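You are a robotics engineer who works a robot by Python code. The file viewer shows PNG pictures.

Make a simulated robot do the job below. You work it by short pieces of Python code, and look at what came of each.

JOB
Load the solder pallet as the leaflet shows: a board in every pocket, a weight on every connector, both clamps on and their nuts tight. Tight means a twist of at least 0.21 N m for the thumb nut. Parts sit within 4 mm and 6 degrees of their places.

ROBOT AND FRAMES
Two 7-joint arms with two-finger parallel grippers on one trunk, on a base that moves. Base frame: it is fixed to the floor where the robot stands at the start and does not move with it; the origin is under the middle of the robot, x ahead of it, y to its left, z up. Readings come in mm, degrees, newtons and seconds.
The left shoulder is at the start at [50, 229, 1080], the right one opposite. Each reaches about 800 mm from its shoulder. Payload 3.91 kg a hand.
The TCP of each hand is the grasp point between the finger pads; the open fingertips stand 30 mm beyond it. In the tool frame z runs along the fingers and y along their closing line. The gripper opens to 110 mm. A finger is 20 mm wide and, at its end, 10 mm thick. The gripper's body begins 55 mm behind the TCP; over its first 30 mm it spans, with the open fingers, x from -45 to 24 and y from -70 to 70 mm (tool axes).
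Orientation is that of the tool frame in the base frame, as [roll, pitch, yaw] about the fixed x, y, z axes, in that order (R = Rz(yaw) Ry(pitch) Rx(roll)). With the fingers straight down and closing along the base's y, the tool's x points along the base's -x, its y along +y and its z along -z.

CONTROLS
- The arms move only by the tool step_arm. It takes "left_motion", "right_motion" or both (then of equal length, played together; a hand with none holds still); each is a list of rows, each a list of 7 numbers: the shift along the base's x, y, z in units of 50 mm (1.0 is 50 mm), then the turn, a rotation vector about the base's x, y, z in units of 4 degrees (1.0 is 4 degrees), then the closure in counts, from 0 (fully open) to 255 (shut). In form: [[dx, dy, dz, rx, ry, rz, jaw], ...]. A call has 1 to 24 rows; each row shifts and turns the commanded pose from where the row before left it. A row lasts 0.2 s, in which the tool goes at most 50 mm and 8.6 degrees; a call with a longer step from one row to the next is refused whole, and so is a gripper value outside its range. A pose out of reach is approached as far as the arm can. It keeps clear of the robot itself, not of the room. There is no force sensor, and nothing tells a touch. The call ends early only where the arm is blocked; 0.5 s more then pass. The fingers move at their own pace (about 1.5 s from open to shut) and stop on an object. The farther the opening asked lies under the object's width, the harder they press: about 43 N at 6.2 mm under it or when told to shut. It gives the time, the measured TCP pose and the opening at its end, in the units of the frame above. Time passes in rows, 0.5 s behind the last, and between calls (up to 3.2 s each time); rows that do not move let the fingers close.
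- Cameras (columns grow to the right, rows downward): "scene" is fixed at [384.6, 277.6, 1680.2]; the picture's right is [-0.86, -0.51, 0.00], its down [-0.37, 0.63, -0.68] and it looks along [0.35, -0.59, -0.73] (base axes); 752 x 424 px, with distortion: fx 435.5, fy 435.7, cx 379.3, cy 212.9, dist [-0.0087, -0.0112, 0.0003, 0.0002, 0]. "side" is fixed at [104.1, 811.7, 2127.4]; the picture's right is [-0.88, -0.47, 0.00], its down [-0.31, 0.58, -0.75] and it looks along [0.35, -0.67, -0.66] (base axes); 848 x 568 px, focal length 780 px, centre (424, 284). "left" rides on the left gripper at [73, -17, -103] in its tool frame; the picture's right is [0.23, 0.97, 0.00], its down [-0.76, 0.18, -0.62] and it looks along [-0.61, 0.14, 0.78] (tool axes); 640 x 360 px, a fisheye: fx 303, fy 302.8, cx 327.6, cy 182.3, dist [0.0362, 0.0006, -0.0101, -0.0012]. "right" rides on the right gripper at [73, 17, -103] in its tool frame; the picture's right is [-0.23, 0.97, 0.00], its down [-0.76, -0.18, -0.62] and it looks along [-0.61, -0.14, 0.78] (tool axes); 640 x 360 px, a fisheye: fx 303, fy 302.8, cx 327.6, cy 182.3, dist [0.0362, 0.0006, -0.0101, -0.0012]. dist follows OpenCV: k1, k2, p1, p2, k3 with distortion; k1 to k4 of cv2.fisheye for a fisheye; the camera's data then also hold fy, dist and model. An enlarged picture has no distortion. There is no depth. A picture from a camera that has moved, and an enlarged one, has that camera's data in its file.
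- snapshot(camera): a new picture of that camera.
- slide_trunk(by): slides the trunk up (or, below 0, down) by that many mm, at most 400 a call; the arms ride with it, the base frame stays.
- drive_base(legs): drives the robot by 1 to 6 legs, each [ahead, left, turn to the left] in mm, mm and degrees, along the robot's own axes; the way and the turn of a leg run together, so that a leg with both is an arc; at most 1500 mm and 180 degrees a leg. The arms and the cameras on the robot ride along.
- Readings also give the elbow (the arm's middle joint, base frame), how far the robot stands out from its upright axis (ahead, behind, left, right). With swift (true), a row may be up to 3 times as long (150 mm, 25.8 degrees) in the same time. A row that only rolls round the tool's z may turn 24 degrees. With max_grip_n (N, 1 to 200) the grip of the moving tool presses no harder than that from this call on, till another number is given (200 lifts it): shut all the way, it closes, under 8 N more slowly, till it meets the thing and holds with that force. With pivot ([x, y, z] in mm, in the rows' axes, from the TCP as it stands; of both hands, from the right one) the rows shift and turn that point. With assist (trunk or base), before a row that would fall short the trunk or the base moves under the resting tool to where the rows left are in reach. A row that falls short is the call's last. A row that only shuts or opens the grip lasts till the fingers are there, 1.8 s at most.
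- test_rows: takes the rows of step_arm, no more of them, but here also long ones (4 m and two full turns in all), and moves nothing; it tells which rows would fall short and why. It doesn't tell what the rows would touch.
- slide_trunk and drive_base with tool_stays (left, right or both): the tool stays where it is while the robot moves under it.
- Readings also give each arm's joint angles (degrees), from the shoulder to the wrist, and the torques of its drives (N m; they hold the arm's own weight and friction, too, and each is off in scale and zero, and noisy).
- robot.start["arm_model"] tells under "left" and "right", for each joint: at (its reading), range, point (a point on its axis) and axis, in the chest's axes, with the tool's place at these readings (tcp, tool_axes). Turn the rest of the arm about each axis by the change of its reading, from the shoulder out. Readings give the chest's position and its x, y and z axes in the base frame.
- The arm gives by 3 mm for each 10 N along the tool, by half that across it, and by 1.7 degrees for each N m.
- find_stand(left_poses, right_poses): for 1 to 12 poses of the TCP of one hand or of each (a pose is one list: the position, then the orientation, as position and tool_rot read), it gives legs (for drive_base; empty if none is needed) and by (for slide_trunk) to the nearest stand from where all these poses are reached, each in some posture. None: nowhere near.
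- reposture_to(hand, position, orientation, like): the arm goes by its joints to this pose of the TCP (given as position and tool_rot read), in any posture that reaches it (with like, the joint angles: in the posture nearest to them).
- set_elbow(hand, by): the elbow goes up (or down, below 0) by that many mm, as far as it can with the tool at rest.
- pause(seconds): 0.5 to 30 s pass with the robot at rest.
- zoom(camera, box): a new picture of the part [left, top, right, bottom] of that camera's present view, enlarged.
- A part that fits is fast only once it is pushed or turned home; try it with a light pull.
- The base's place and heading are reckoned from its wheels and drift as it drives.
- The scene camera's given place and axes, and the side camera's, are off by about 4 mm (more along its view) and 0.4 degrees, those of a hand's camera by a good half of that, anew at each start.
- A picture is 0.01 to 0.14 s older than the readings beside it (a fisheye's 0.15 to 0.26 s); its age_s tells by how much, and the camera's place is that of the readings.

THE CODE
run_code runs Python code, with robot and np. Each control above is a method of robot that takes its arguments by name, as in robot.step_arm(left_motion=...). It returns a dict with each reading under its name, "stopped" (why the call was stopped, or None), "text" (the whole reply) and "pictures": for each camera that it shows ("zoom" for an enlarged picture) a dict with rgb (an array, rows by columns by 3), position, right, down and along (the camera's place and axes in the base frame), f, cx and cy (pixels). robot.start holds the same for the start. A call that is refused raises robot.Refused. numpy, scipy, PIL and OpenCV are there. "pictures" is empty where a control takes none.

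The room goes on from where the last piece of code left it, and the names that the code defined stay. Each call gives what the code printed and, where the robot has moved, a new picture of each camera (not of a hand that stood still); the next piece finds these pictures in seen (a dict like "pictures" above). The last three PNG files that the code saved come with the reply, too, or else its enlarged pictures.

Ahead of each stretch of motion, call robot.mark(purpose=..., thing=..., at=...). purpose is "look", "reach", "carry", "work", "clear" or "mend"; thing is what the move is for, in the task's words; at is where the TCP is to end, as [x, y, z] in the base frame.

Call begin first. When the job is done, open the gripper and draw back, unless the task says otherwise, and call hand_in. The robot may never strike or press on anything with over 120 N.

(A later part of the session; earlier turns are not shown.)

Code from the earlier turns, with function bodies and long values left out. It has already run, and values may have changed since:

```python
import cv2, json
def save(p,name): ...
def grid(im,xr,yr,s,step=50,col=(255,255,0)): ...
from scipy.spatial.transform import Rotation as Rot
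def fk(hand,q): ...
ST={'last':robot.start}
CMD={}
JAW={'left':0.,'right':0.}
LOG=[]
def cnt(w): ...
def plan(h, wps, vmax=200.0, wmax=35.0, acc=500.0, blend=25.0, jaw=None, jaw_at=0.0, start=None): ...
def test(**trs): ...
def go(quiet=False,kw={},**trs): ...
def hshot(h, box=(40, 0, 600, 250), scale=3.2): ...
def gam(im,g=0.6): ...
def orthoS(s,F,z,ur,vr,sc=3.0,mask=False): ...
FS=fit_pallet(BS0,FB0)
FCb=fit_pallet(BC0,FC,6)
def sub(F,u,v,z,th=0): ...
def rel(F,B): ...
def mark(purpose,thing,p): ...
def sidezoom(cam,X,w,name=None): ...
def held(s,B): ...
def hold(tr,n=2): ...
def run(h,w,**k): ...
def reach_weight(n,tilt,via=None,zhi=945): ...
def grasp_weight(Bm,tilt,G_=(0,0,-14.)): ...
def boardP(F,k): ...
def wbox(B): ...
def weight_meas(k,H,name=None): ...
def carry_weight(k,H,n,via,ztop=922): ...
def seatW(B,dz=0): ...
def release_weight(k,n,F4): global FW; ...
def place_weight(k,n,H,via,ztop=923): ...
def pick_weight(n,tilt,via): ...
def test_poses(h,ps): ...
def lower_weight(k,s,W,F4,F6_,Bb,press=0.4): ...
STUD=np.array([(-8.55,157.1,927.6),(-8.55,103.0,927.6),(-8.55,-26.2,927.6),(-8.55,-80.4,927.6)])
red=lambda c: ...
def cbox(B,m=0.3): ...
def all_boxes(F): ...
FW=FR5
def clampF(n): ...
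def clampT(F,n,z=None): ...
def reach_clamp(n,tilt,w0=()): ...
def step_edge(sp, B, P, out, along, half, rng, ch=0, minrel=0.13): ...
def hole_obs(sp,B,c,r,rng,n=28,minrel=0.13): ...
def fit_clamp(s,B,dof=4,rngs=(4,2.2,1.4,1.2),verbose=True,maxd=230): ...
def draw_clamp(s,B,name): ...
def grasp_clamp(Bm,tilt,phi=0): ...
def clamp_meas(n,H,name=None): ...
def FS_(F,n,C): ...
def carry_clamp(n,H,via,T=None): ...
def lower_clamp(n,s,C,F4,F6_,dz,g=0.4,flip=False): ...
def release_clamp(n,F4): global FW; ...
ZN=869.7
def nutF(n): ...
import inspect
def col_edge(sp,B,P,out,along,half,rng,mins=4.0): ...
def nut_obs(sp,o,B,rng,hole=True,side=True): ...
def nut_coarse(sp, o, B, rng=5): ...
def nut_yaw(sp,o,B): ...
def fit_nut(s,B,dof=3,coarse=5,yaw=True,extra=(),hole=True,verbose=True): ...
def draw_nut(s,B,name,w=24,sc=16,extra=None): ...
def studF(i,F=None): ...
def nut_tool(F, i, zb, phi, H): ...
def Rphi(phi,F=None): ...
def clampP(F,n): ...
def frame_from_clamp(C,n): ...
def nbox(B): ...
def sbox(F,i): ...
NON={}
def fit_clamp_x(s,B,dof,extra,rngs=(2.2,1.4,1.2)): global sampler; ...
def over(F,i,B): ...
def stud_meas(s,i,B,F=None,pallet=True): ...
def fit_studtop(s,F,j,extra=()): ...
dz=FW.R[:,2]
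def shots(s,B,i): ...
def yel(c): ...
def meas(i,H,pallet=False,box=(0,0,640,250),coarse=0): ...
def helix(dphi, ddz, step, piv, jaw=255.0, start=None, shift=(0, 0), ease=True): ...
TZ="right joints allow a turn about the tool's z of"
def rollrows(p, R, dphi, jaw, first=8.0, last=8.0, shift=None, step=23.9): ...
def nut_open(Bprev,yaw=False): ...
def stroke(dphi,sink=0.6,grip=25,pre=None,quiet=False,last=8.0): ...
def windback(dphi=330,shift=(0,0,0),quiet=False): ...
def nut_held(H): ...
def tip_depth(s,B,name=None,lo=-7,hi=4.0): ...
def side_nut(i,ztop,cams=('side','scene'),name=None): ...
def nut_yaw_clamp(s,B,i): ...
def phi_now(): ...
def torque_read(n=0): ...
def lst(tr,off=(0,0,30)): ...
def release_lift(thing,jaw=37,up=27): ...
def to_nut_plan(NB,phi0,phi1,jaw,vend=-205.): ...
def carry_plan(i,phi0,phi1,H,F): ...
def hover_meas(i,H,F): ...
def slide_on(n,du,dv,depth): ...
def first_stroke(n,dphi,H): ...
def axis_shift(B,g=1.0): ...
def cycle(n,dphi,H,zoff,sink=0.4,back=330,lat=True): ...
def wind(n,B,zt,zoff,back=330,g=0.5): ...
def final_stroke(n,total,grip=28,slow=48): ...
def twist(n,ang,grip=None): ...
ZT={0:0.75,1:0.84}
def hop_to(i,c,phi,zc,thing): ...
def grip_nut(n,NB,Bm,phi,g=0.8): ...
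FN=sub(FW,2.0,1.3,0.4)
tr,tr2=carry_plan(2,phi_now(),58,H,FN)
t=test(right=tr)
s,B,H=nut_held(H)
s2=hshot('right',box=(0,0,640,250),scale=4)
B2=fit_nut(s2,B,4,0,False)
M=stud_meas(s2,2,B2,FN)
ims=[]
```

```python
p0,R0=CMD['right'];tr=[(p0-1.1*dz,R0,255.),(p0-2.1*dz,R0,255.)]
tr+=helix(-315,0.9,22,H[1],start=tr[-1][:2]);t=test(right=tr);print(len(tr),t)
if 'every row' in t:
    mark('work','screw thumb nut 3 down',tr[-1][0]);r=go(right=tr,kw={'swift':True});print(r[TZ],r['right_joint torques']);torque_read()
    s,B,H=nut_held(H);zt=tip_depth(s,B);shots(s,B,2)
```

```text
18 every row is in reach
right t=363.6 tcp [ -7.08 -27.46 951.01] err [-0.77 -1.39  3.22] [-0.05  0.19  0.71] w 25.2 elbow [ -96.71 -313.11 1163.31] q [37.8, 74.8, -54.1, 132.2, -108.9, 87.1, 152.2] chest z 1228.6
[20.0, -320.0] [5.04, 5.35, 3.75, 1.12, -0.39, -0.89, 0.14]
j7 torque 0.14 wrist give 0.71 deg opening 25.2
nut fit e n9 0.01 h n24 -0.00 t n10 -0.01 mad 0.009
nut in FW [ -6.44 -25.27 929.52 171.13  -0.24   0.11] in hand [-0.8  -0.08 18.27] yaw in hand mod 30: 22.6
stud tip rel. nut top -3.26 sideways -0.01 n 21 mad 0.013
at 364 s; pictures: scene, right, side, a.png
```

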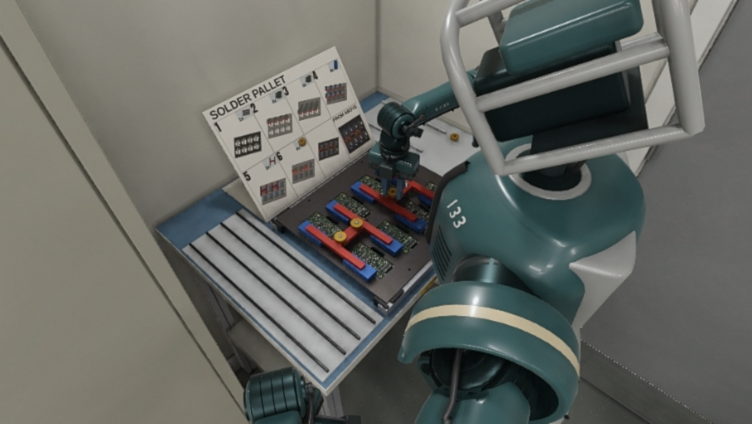

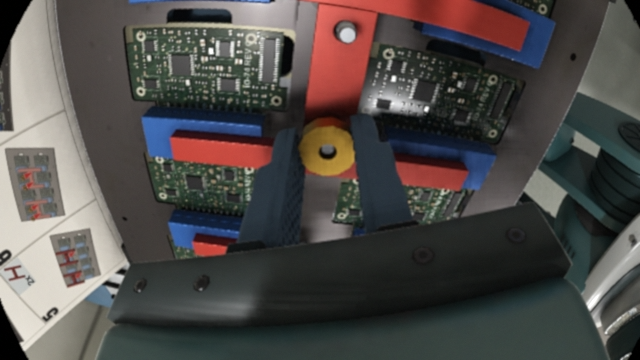

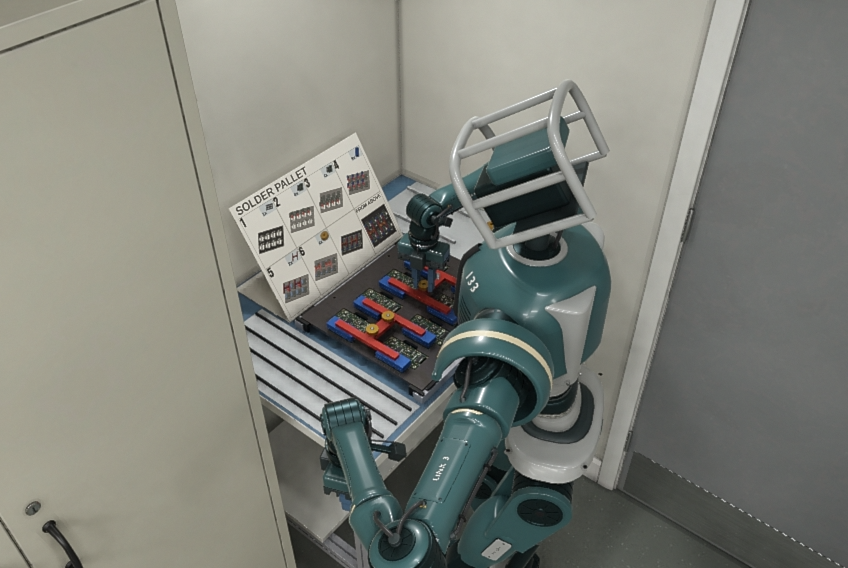

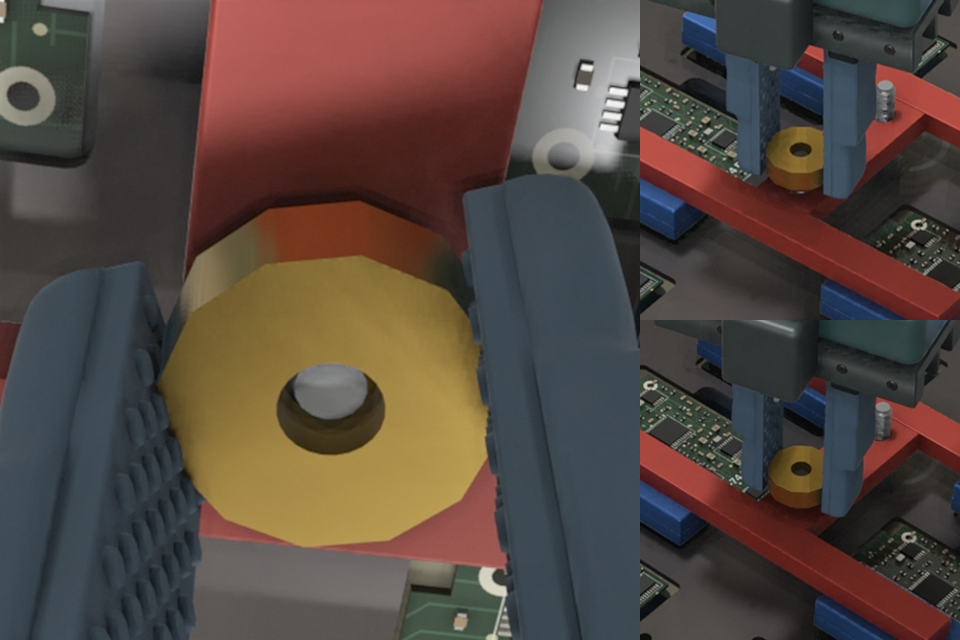

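```python
def wind(n,B,zt,zoff,back=315,g=0.5,up=1.0):
    sh=np.clip(axis_shift(B,g),-1.2,1.2);zs=np.clip(927.6-zt+18.4+zoff-FW.l(CMD['right'][0])[2],-1.5,up)
    mark('work','screw thumb nut %d down'%(n+1),CMD['right'][0]+FW.R@np.r_[sh,zs])
    r=windback(back,(sh[0],sh[1],zs),quiet=True)
    s,B,H=nut_open(B,True);return s,B,H
def run_down(n,s,B,H,zt,zoff,strokes=3):
    s,B,H=wind(n,B,zt,zoff,g=1.0,up=2.0);z1=tip_depth(s,B)
    if z1 is None or abs(z1-zt)>0.25: print('nut moved on release',z1,zt);return s,B,H,z1
    for k in range(strokes):
        s,B,H,zt2=cycle(n,315,H,zoff)
        if abs(zt2-zt-1.094)>0.2: print('unexpected advance',zt2-zt);return s,B,H,zt2
        zt=zt2
        s,B,H=wind(n,B,zt,zoff)
    return s,B,H,tip_depth(s,B)
s,B,H,zt=run_down(2,s,B,H,zt,0.5);shots(s,B,2)
```

```text
torques [6.24, 4.76, 4.72, 1.6, -0.03, -0.1, 0.11] [330.0, -10.0]
nut fit e n21 0.00 h n24 0.00 t n14 -0.01 mad 0.010
nut in FW [ -6.31 -25.67 931.92 176.8    0.     0.  ] in hand [ 0.32 -0.37 17.84] yaw in hand mod 30: 1.5
stud tip rel. nut top -3.27 sideways 0.01 n 21 mad 0.012
torques [6.65, 4.46, 4.98, 2.98, 0.34, -0.44, 0.17] [20.0, -320.0]
j7 torque 0.17 wrist give -0.09 deg opening 25.1
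nut fit e n9 -0.01 h n24 -0.01 t n10 0.02 mad 0.012
nut in FW [  -6.26  -25.56  932.39 -144.53   -0.06    0.16] in hand [ 0.34 -0.13 16.97] yaw in hand mod 30: 7.4
stud tip rel. nut top -2.19 sideways -0.00 n 21 mad 0.011
torques [7.11, 5.54, 4.91, 1.85, 0.06, 0.0, 0.06] [330.0, -10.0]
nut fit e n21 0.01 h n24 0.01 t n14 -0.01 mad 0.010
nut in FW [  -6.24  -25.29  931.17 -141.1     0.      0.  ] in hand [-0.08 -0.06 17.52] yaw in hand mod 30: 19.5
torques [7.54, 5.53, 5.85, 1.86, -0.29, -0.53, 0.18] [20.0, -320.0]
j7 torque 0.18 wrist give 0.01 deg opening 25.1
nut fit e n9 0.00 h n24 -0.01 t n10 0.00 mad 0.005
nut in FW [ -6.29 -25.09 930.87 -99.8   -0.08   0.13] in hand [-0.21 -0.12 17.42] yaw in hand mod 30: 22.8
stud tip rel. nut top -1.06 sideways 0.00 n 21 mad 0.011
torques [6.62, 4.64, 4.63, 1.83, 0.0, -0.15, 0.1] [330.0, -10.0]
nut fit e n18 0.01 h n24 0.00 t n15 -0.01 mad 0.009
nut in FW [ -6.15 -25.91 930.23 -99.4    0.     0.  ] in hand [ 0.56 -0.46 17.33] yaw in hand mod 30: 7.8
torques [6.12, 6.08, 4.84, 2.23, -0.03, -0.06, 0.15] [20.0, -320.0]
j7 torque 0.15 wrist give 0.11 deg opening 25.1
nut fit e n9 0.00 h n24 -0.01 t n10 -0.00 mad 0.007
nut in FW [ -6.04 -25.79 929.73 -55.46  -0.02   0.01] in hand [ 0.68 -0.13 17.43] yaw in hand mod 30: 8.5
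stud tip rel. nut top 0.05 sideways -0.00 n 21 mad 0.009
torques [6.19, 4.59, 4.74, 2.13, 0.05, 0.07, 0.1] [330.0, -10.0]
nut fit e n18 0.01 h n24 -0.00 t n14 -0.01 mad 0.020
nut in FW [ -6.08 -25.86 929.26 -49.68   0.     0.  ] in hand [ 0.27 -0.17 17.19] yaw in hand mod 30: 18.1
stud tip rel. nut top 0.04 sideways 0.00 n 21 mad 0.010
at 391 s; pictures: scene, right, side, a.png
```

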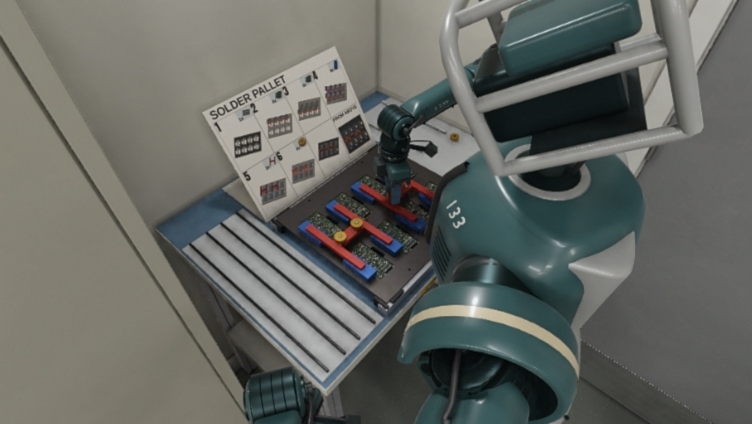

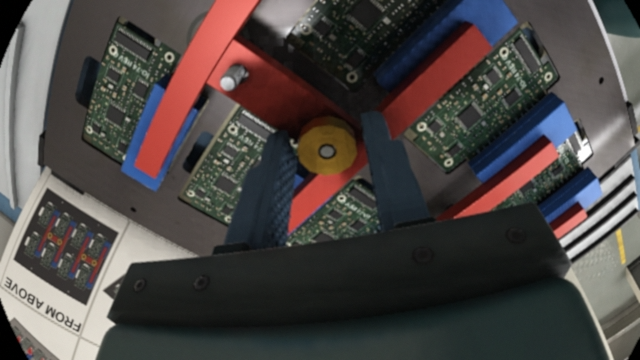

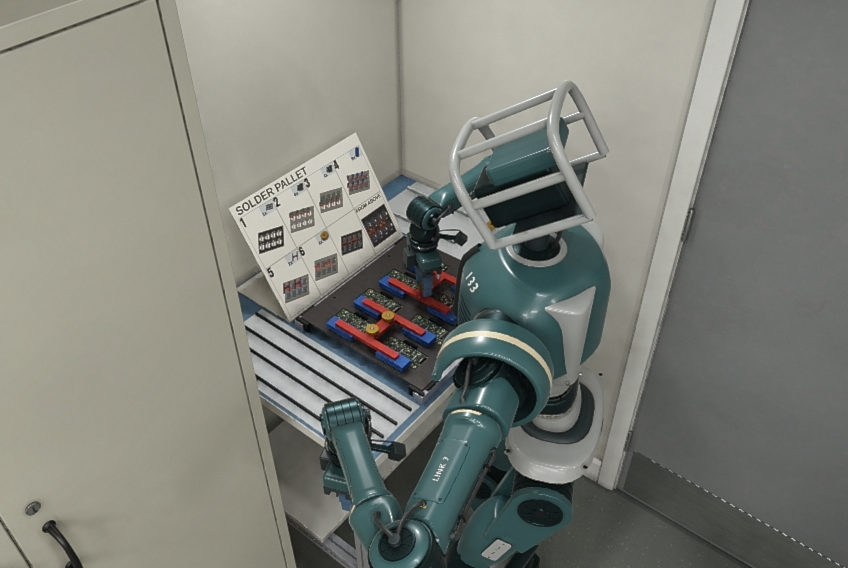

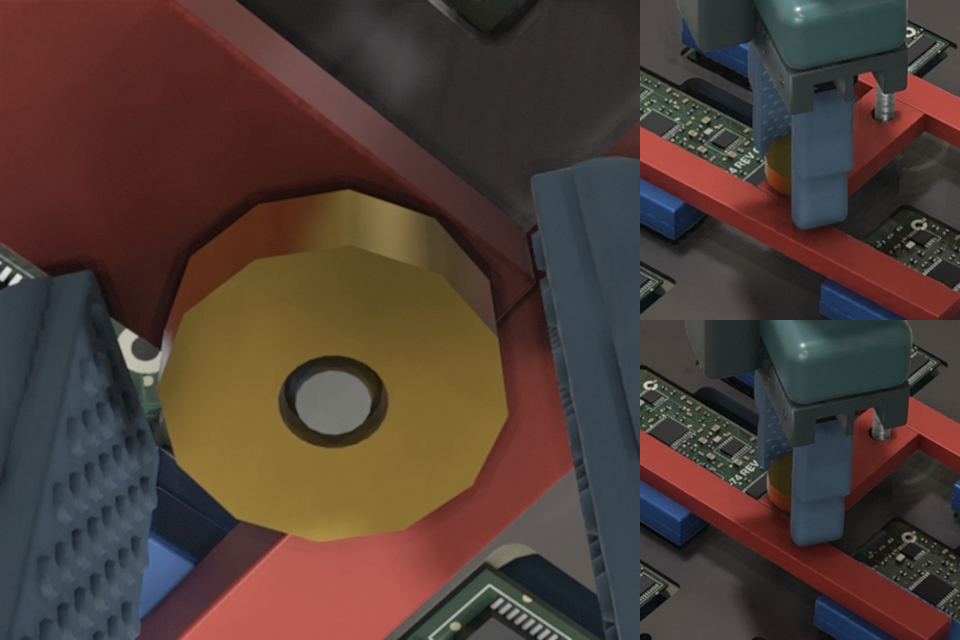

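```python
def final_stroke(n,total,grip=34,slow=48,up=0.0):
    p0,R0=CMD['right'];tr=[]
    if up: p0=p0+up*dz;tr.append((p0,R0,JAW['right']))
    tr+=[(p0,R0,255.)]+rollrows(p0,R0,-(total-slow),255.,shift=-0.3*dz,last=14.0)
    p1,R1,_=tr[-1];m=int(np.ceil(slow/8.));tr+=[(p1,Rot.from_rotvec(dz*np.radians(-slow*k/m)).as_matrix()@R1,255.) for k in range(1,m+1)]
    tr=hold(tr,1);t=test(right=tr)
    if 'every row' not in t: raise RuntimeError(t)
    mark('work','tighten thumb nut %d'%(n+1),p1);r=go(right=tr,kw={'max_grip_n':grip});torque_read();return r
r=final_stroke(2,188,up=1.0)
s,B,H=nut_held((H[0],np.array([0.3,-0.1,18.2])));zt=tip_depth(s,B,lo=-1);shots(s,B,2)
```

```text
right t=395.1 tcp [ -7.23 -27.18 946.31] err [-1.06 -1.66 -0.84] [0.05 0.22 0.41] w 25.0 elbow [ -96.65 -316.25 1174.51] q [46.3, 76.0, -63.7, 132.3, -108.1, 84.5, 26.6] chest z 1227.1
j7 torque 0.21 wrist give 0.41 deg opening 25.0
nut fit e n9 0.00 h n24 0.01 t n10 -0.01 mad 0.011
nut in FW [ -6.19 -25.17 928.88 117.29  -0.1    0.08] in hand [ 0.33 -0.15 18.27] yaw in hand mod 30: 22.9
stud tip rel. nut top 0.66 sideways 0.00 n 21 mad 0.007
at 395 s; pictures: scene, right, side, a.png
```

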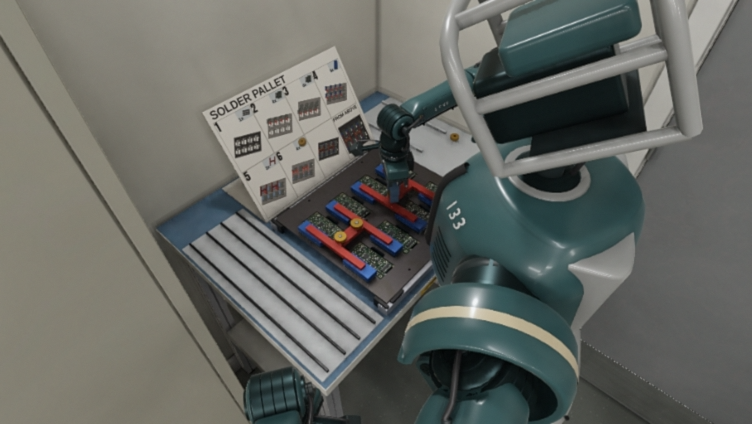

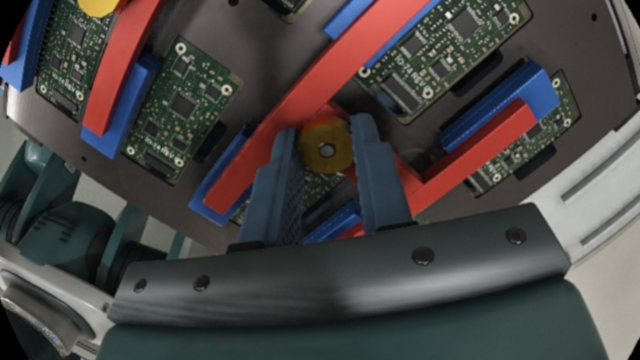

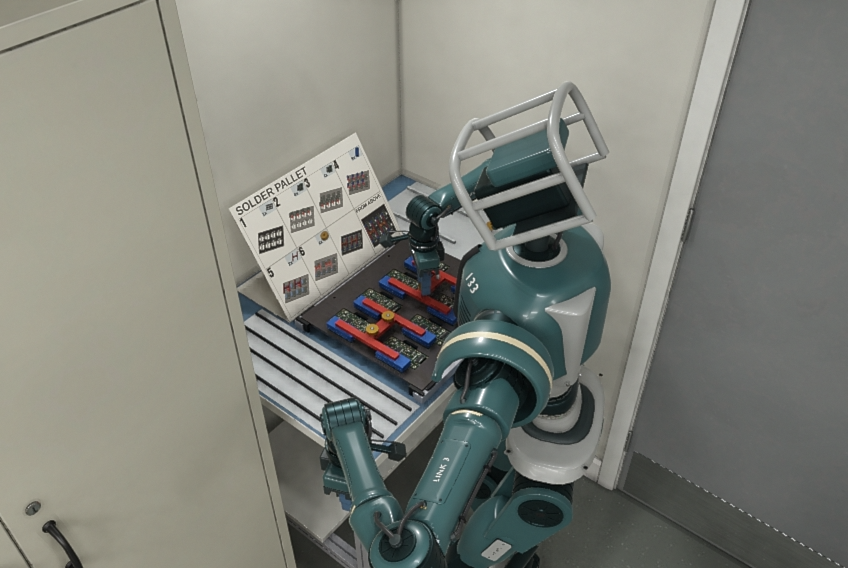

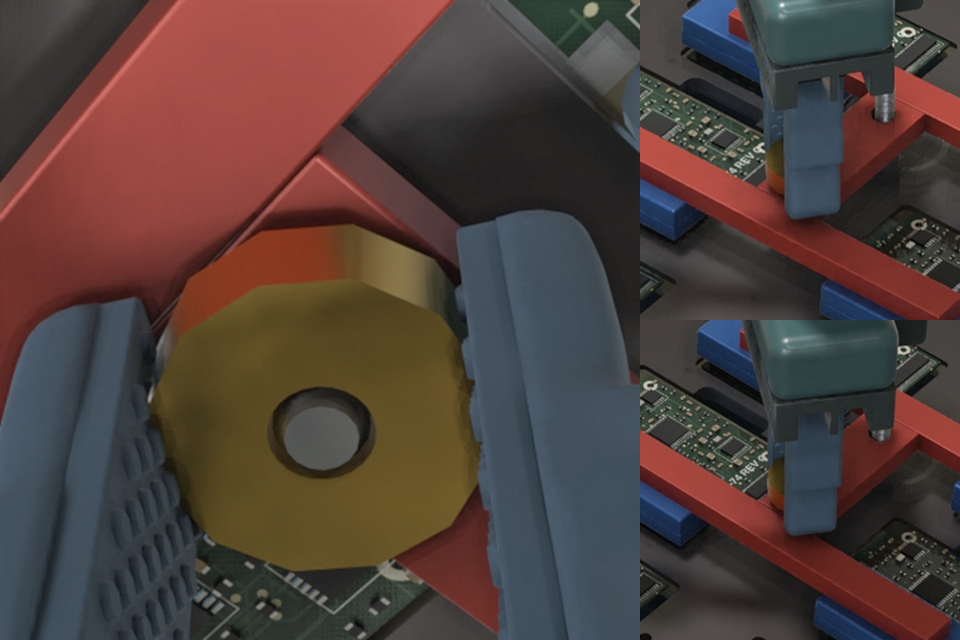

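```python
y0=rel(FW,B)[3]
r=twist(2,34)
s,B,H=nut_held(H);zt=tip_depth(s,B,lo=-1);print('nut turned',rel(FW,B)[3]-y0);shots(s,B,2)
```

```text
j7 torque 0.35 wrist give 0.61 deg opening 25.0
nut fit e n9 0.01 h n23 -0.00 t n10 -0.01 mad 0.018
nut in FW [ -6.02 -25.28 928.85  83.38  -0.2    0.08] in hand [ 0.31 -0.14 18.29] yaw in hand mod 30: 23.1
stud tip rel. nut top 0.75 sideways -0.01 n 21 mad 0.011
nut turned -33.91222482485881
at 396 s; pictures: scene, right, side, a.png
```

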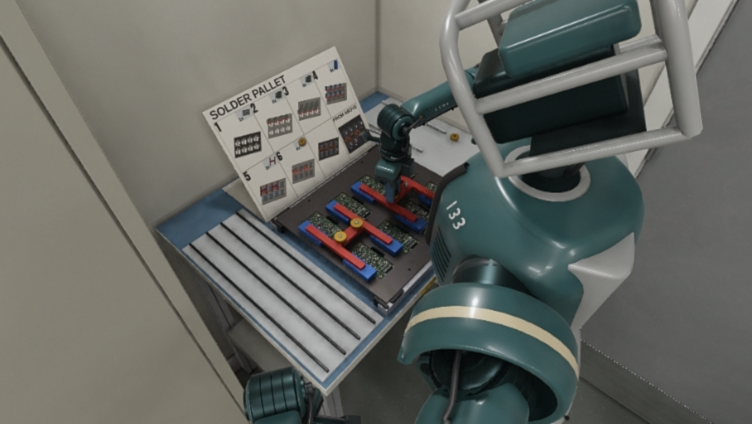

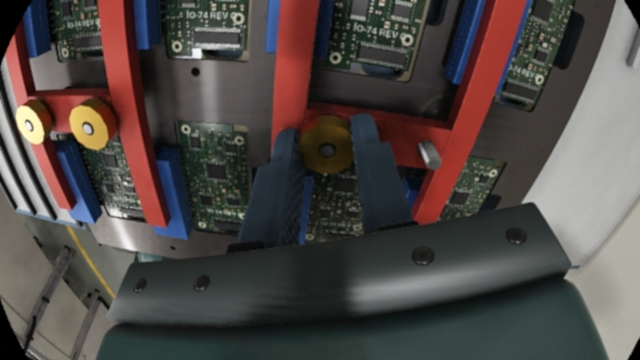

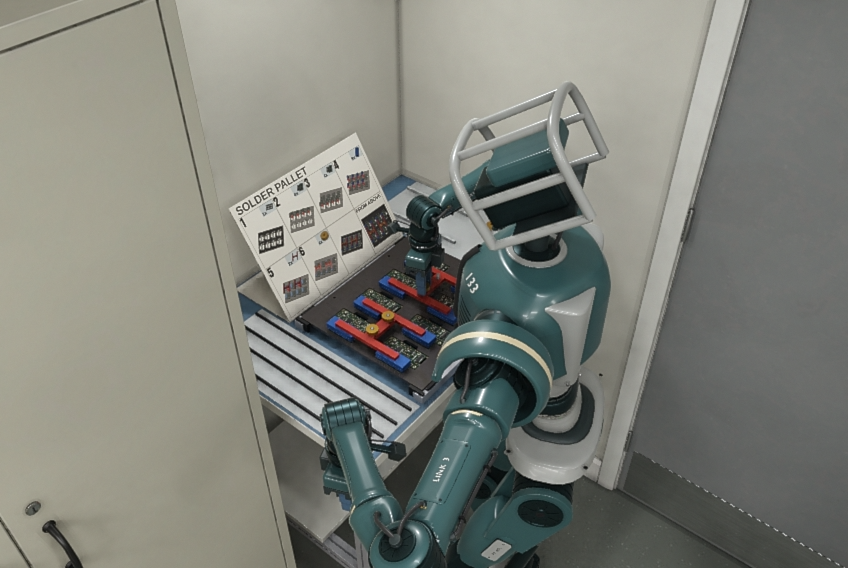

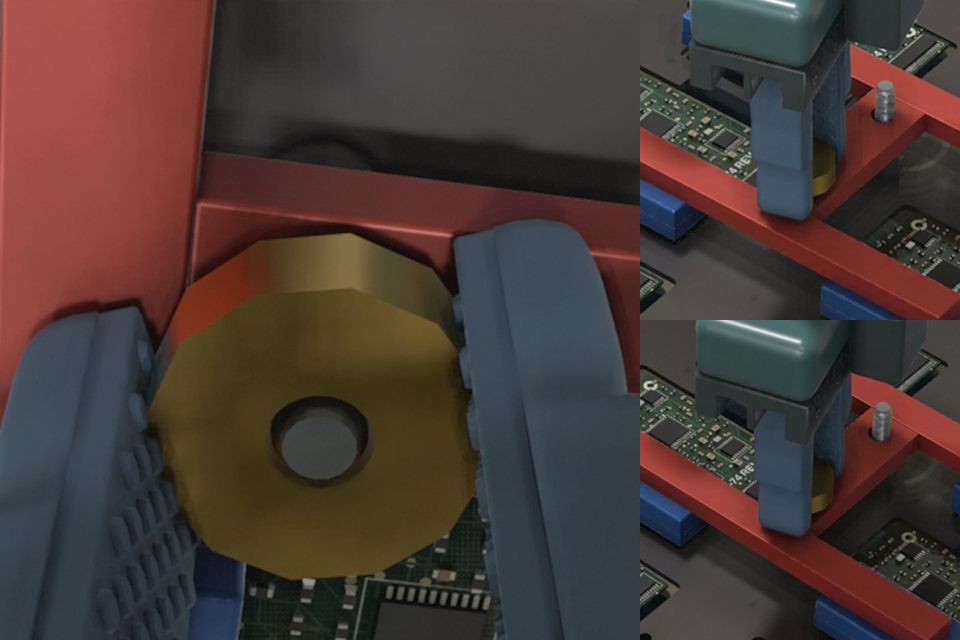

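```python
y0=rel(FW,B)[3]
r=twist(2,32)
s,B,H=nut_held(H);zt=tip_depth(s,B,lo=-1);print('nut turned',rel(FW,B)[3]-y0);shots(s,B,2)
```

```text
j7 torque 0.63 wrist give 1.01 deg opening 25.0
nut fit e n9 0.01 h n24 -0.01 t n10 0.01 mad 0.012
nut in FW [ -5.83 -25.41 928.84  53.09  -0.22   0.07] in hand [ 0.39 -0.16 18.31] yaw in hand mod 30: 21.9
stud tip rel. nut top 0.87 sideways 0.03 n 21 mad 0.007
nut turned -30.287096382464775
at 398 s; pictures: scene, right, side, a.png
```

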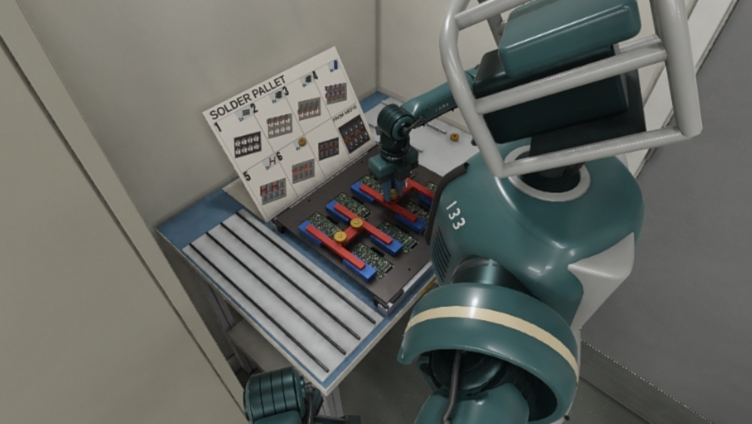

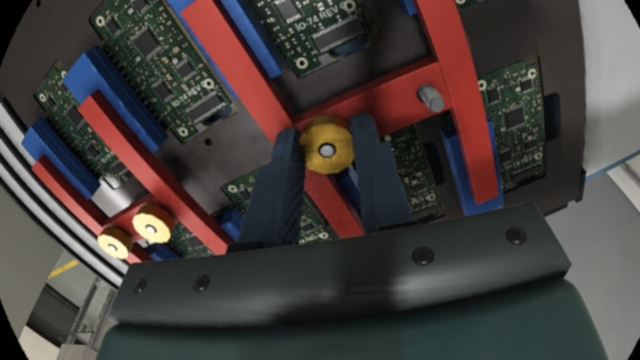

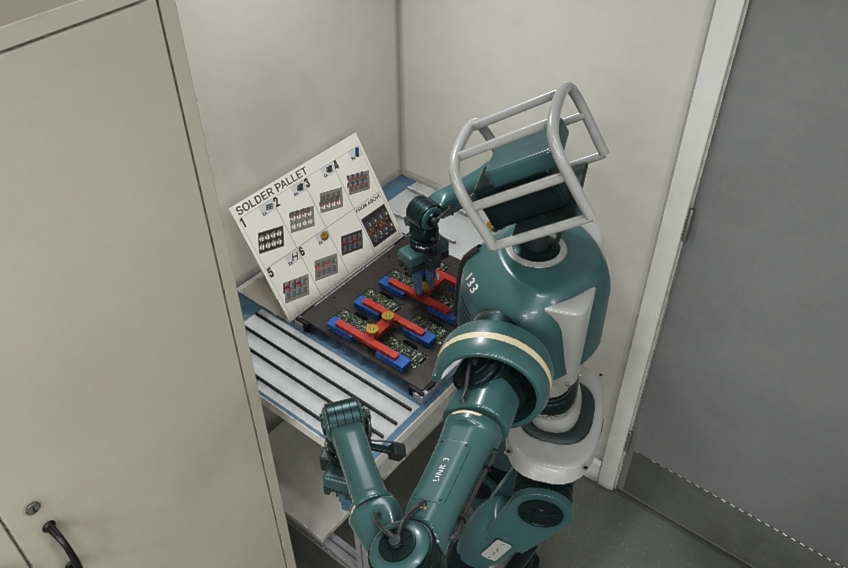

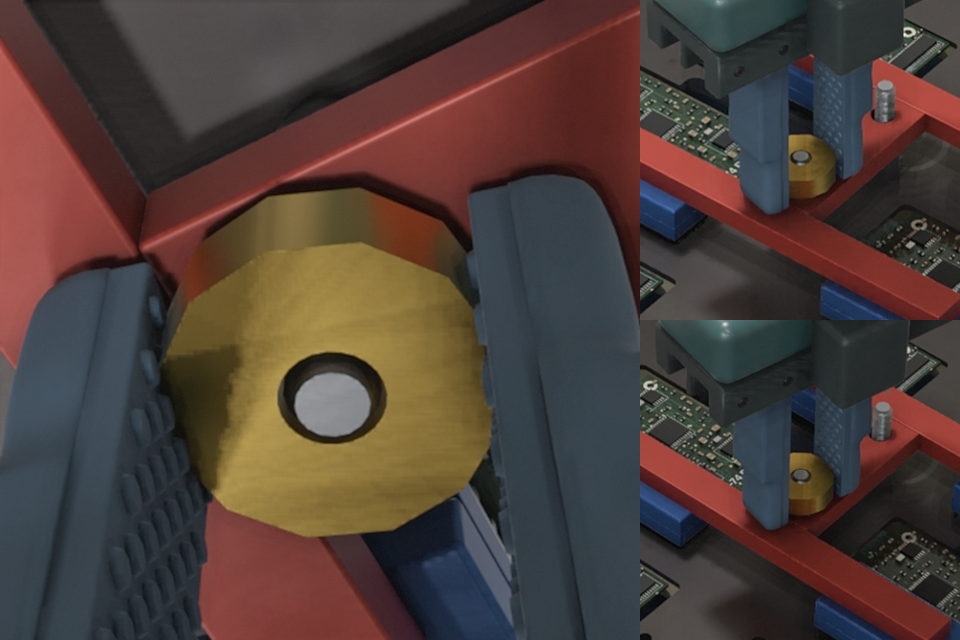

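```python
NON[2]=926.73;ZT[2]=0.87
ph0=phi_now()-360;print(ph0)
NB=sub(FW,46.7,-384.6,ZN+0.9,0)
r=release_lift('thumb nut 3')
tr,tr2,pg=to_nut_plan(NB,ph0,-82,cnt(37),vend=-260.);lst(tr)
t=test(right=tr+tr2[:1]);print(t)
```

```text
-195.99999999999955
[ -5 -30 944] 166 | [ -3 -43 945] 172 | [  0 -60 947] -180 | [  3 -78 948] -172 | [  6 -95 949] -164 | [   9 -112  951] -155 | [  13 -130  952] -147 | [  16 -147  953] -139 | [  19 -164  952] -131 | [  22 -182  951] -123 | [  25 -199  951] -115 | [  28 -216  950] -107 | [  31 -234  949] -99 | [  35 -251  948] -91 | [  38 -281  942] -86 | [  41 -323  929] -84 | [  45 -365  916] -83 | [  47 -385  897] -82 | [  47 -385  886] -82 | 
 19 max turn/row 8.10
every row is in reach
at 399 s; pictures: scene, right, side
```

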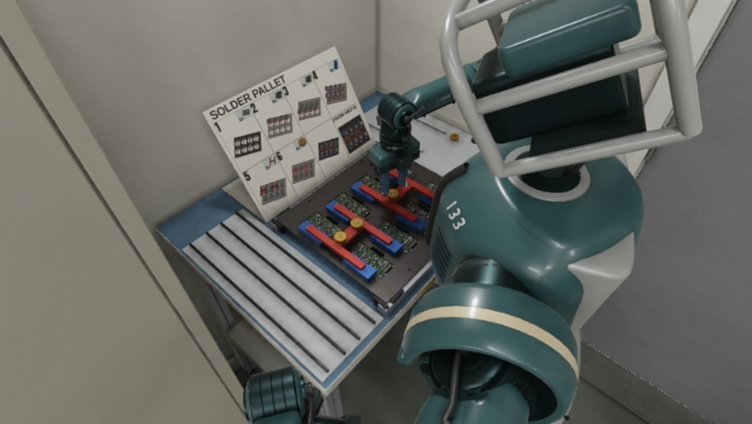

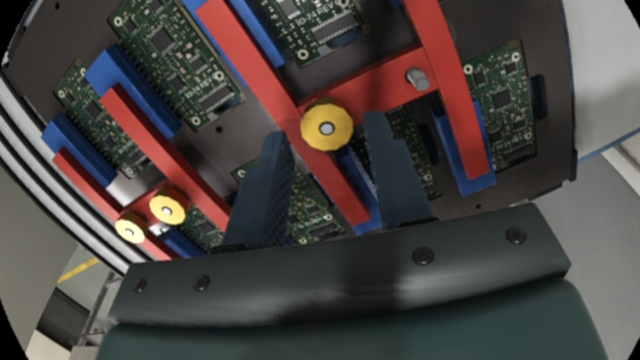

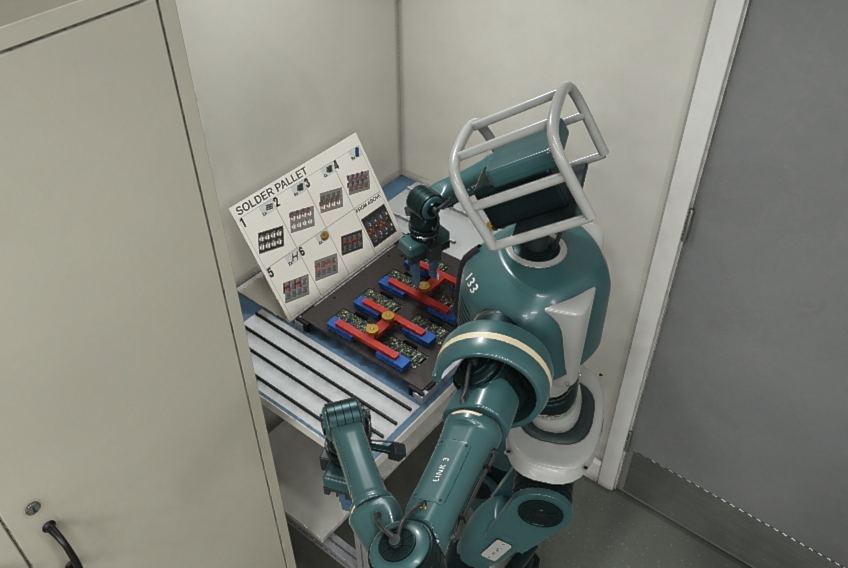

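```python
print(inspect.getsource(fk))
r=ST['last'];p=np.array(r['right_position']);print(FW.l(p),r['right_joint angles'])
o=fk('right',r['right_joint angles']);print(type(o),[np.shape(x) for x in o] if isinstance(o,(tuple,list)) else np.shape(o))
z=sidezoom('side',FW.l(p)+[0,0,170],141,'a.png');z2=sidezoom('scene',FW.l(p)+[0,0,170],150,'b.png')
```

```text
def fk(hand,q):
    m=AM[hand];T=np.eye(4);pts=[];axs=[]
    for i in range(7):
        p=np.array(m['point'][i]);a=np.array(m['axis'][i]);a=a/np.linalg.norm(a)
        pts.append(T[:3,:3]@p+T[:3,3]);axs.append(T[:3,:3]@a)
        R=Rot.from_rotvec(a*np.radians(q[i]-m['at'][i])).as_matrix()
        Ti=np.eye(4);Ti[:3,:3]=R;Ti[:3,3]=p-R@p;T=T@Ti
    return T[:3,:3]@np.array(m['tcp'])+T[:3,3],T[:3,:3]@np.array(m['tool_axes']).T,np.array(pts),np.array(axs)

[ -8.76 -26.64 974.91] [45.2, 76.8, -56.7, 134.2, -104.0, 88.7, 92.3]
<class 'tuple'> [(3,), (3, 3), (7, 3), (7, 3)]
at 399 s; pictures: a.png, b.png
```

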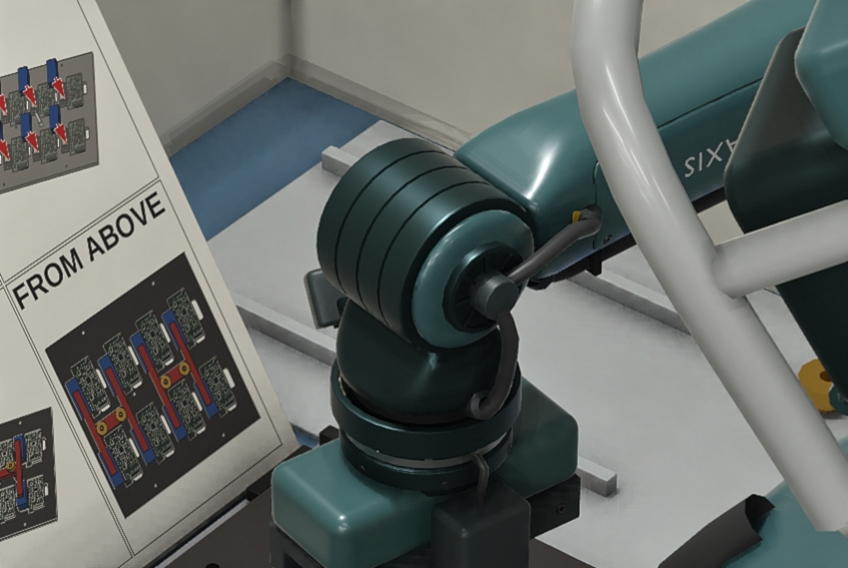

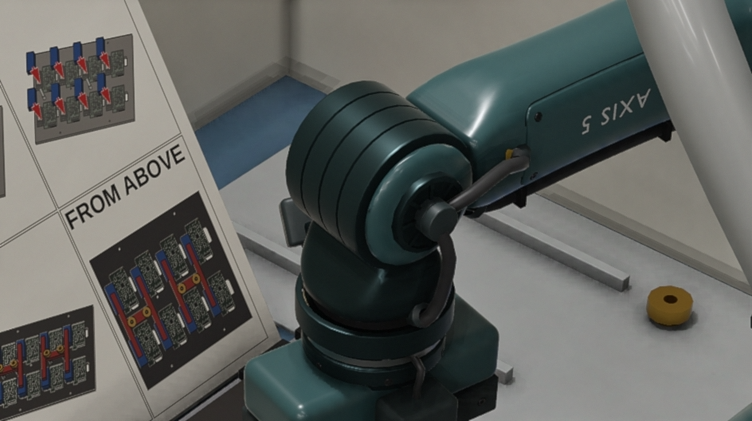

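```python
a,b=tr[15],tr[16];c=tr[17];d=tr[18]
mid=lambda x,y,t:(x[0]*(1-t)+y[0]*t,Rot.from_rotvec(t*Rot.from_matrix(y[1]@x[1].T).as_rotvec()).as_matrix()@x[1],x[2])
trn=tr[:16]+[mid(a,b,0.8),mid(b,c,0.6),mid(c,d,0.15),d];lst(trn+tr2)
t=test(right=trn+tr2);print(t)
if 'every row' in t and len(trn+tr2)<=24:
    mark('reach','thumb nut 4',pg)
    r=go(right=trn+tr2)
    s=hshot('right',box=(200,0,460,250),scale=5)
    B=fit_nut(s,NB,4);print(rel(FW,B));draw_nut(s,B,'a.png')
```

```text
[ -5 -30 944] 166 | [ -3 -43 945] 172 | [  0 -60 947] -180 | [  3 -78 948] -172 | [  6 -95 949] -164 | [   9 -112  951] -155 | [  13 -130  952] -147 | [  16 -147  953] -139 | [  19 -164  952] -131 | [  22 -182  951] -123 | [  25 -199  951] -115 | [  28 -216  950] -107 | [  31 -234  949] -99 | [  35 -251  948] -91 | [  38 -281  942] -86 | [  41 -323  929] -84 | [  44 -357  918] -83 | [  46 -377  904] -82 | [  47 -385  895] -82 | [  47 -385  886] -82 | [  47 -385  883] -82 | [  47 -385  878] -82 | [  47 -385  876] -82 | [  47 -385  876] -82 | [  47 -385  876] -82 | 
 25 max turn/row 8.10
every row is in reach
at 399 s; pictures: scene, side
```

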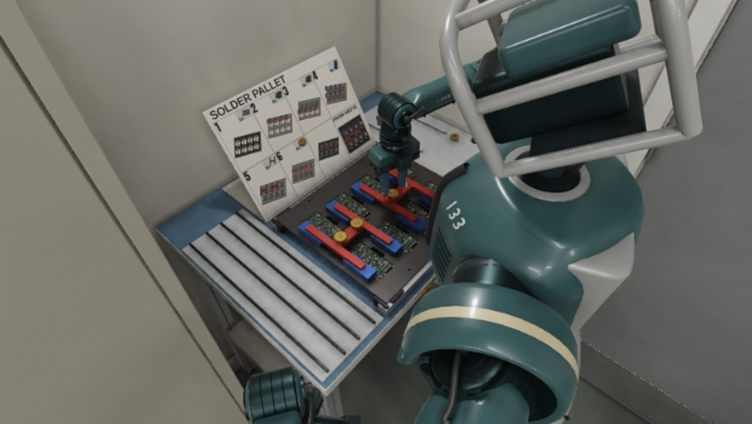

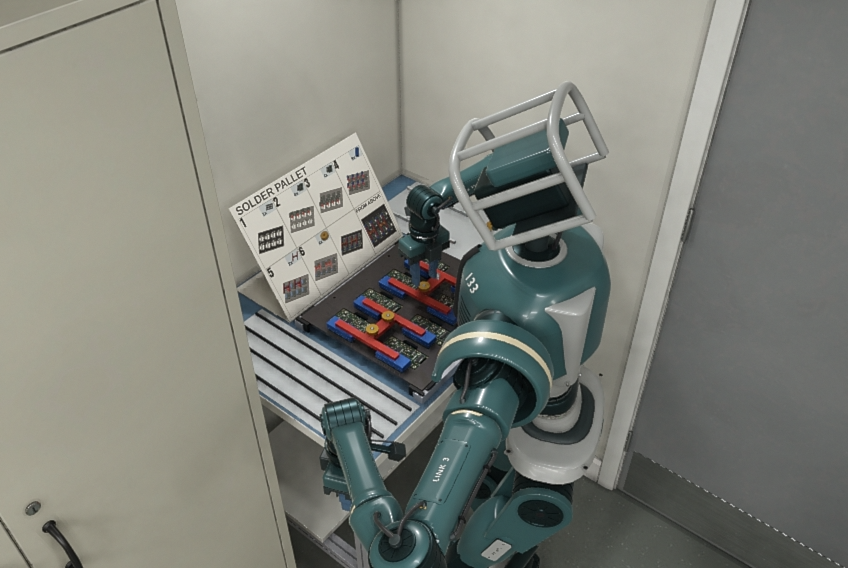

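```python
z2=sidezoom('scene',[60,-385,862],125)
ims=[]
for z in (855.5,862,869.7):
    im=grid(gam(orthoS(z2,FCb,z,(10,130),(-430,-350),5),0.8),(10,130),(-430,-350),5,10);ims.append(im)
save(np.hstack(ims),'a.png');save(z2,'b.png')
```

```text
at 399 s; pictures: a.png, b.png
```

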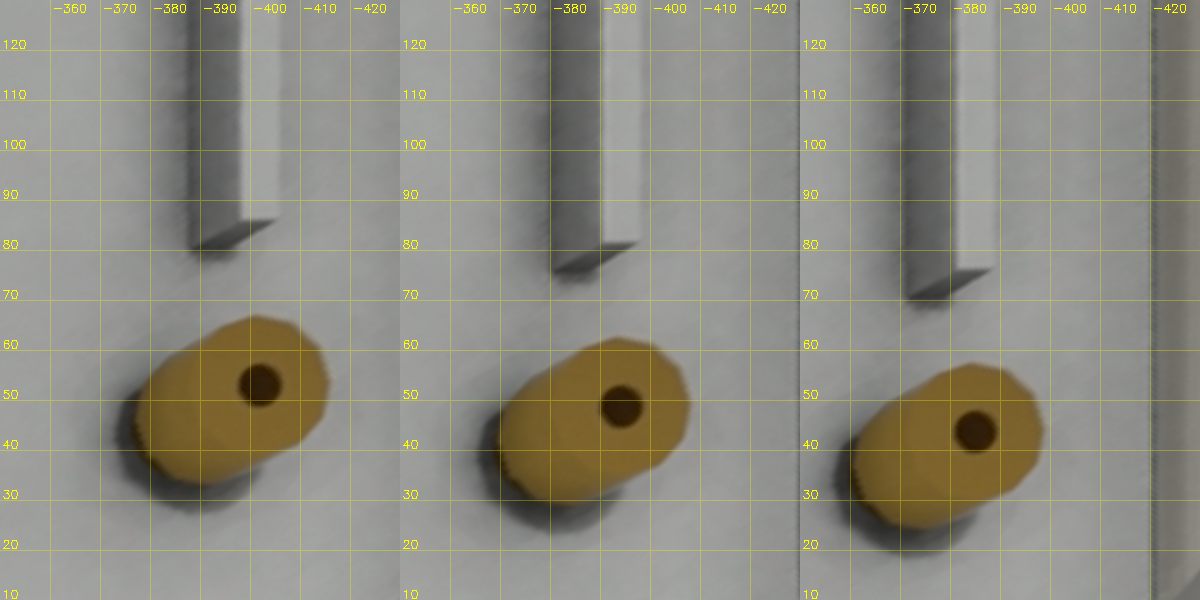

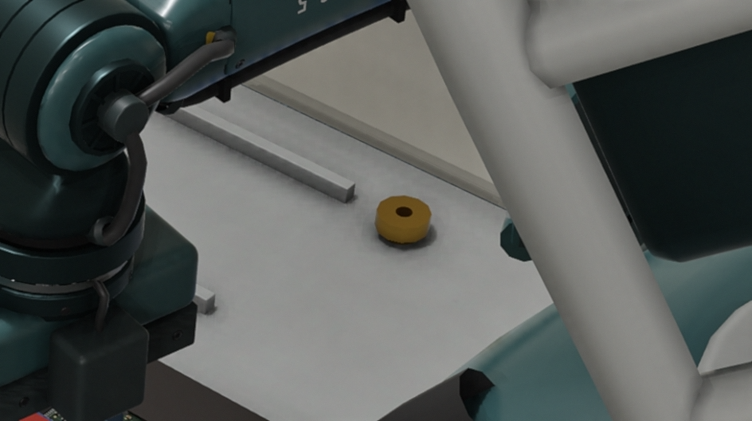

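```python
T=trn+tr2;T=T[:20]+[mid(T[20],T[21],0.35)]+T[22:]
T=[(p,R,cnt(36)) for p,R,j in T];T=[(p,R,cnt(37)) for p,R,j in T]
t=test(right=T);print(len(T),t)
if 'every row' in t and len(T)<=24:
    mark('reach','thumb nut 4',pg)
    r=go(right=T)
    s=hshot('right',box=(200,0,460,250),scale=5)
    B=fit_nut(s,NB,4);print(rel(FW,B));draw_nut(s,B,'a.png')
```

```text
24 every row is in reach
right t=403.9 tcp [  45.38 -385.75  903.81] err [-1.32 -1.15 -1.79] [0.1  0.01 0.21] w 37.1 elbow [-191.46 -360.53 1274.91] q [40.8, 104.6, -82.4, 86.6, -72.8, 51.2, -99.3] chest z 1227.0
nut fit e n21 -0.00 h n24 0.02 t n15 -0.01 mad 0.014
[  45.99 -384.43  872.57    3.1     0.      0.  ]
at 404 s; pictures: scene, right, side, a.png
```

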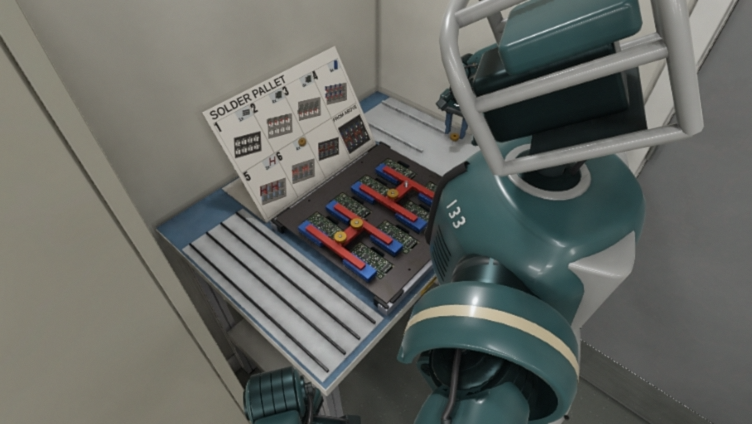

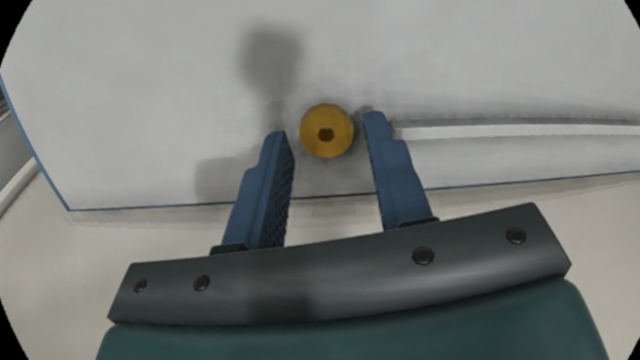

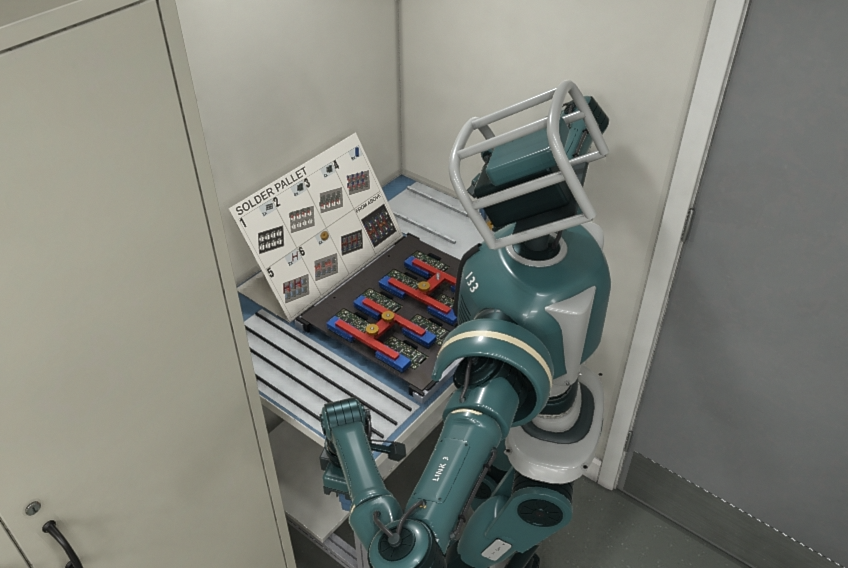

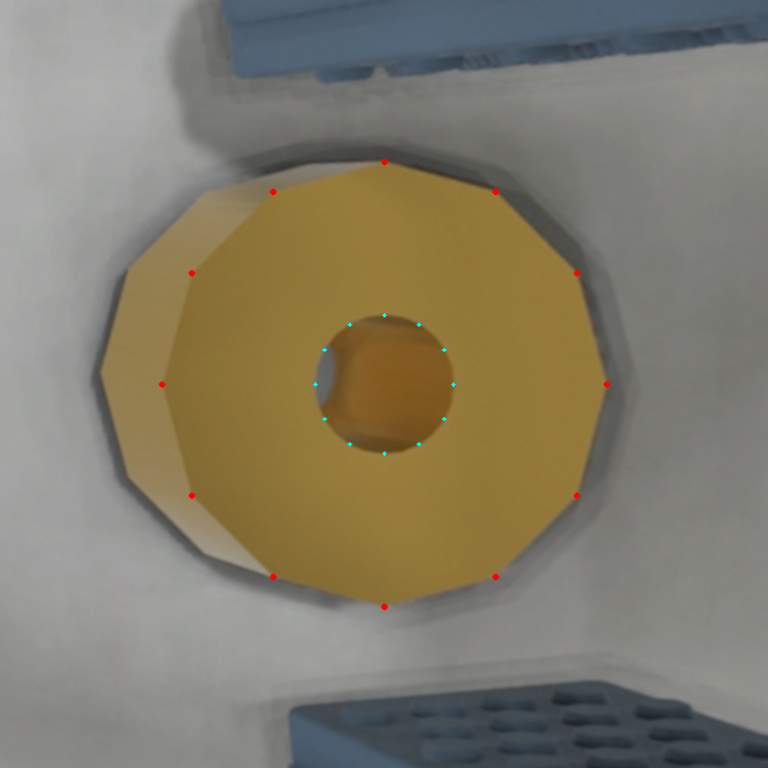

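```python
s,B,H=grip_nut(3,NB,B,-82)
FN=sub(FW,2.2,1.2,0.4)
def carry_plan4(i,phi0,phi1,H,F):
    p0,R0=CMD['right'];l0=FW.l(p0);ph,Rh=nut_tool(F,i,930.6,phi1,H);lh=FW.l(ph);d=lh-l0;d[2]=0;L=np.linalg.norm(d)
    x1=(-l0[1]-290)/L
    w=[(FW.w(l0+[0,0,36]),R0),(FW.w(np.r_[(l0+d*x1)[:2],lh[2]+8]),Rphi(phi0+6)),(FW.w(np.r_[(l0+d*(x1+1)/2)[:2],lh[2]+24]),Rphi(phi0+6+(phi1-phi0-6)*0.5)),(FW.w(lh+[0,0,18]),Rh),(FW.w(lh+[0,0,9]),Rh)]
    tr=plan('right',w,vmax=215,wmax=42,acc=500,blend=22)
    tr2=hold(plan('right',[(ph,Rh)],vmax=25,acc=120,start=tr[-1][:2]))
    return tr,tr2
for ph in (45,52,58):
    tr,tr2=carry_plan4(3,phi_now(),ph,H,FN);print(ph,len(tr),test(right=tr))
lst(tr,H[1]+[0,0,14])
```

```text
right t=405.8 tcp [  44.49 -384.19  889.71] err [-1.65  0.27 -1.36] [ 0.12 -0.08  0.41] w 26.4 elbow [-186.41 -360.32 1274.41] q [40.3, 103.2, -83.9, 85.7, -72.7, 49.1, -102.9] chest z 1227.0
nut fit e n11 -0.01 h n24 0.02 t n11 -0.01 mad 0.016
[  46.18 -385.06  871.93    2.84    0.      0.  ] in hand [-0.66 -0.12 19.15] yaw in hand 8.657035669803662
45 20 every row is in reach
52 21 every row is in reach
58 22 every row is in reach
[  46 -385  867] -79 | [  45 -381  892] -79 | [  40 -348  912] -76 | [  33 -311  930] -74 | [  29 -286  940] -69 | [  27 -272  942] -61 | [  25 -259  944] -53 | [  22 -246  946] -45 | [  20 -233  948] -37 | [  18 -220  950] -28 | [  16 -207  952] -20 | [  14 -193  954] -12 | [  11 -180  955] -4 | [   9 -167  954] 4 | [   7 -154  953] 12 | [   4 -141  952] 20 | [   2 -128  952] 28 | [   0 -114  951] 36 | [  -2 -101  950] 44 | [ -5 -88 950] 52 | [ -6 -80 948] 58 | [ -6 -79 940] 58 | 
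 22 max turn/row 8.10
at 406 s; pictures: scene, right, side, a.png
```

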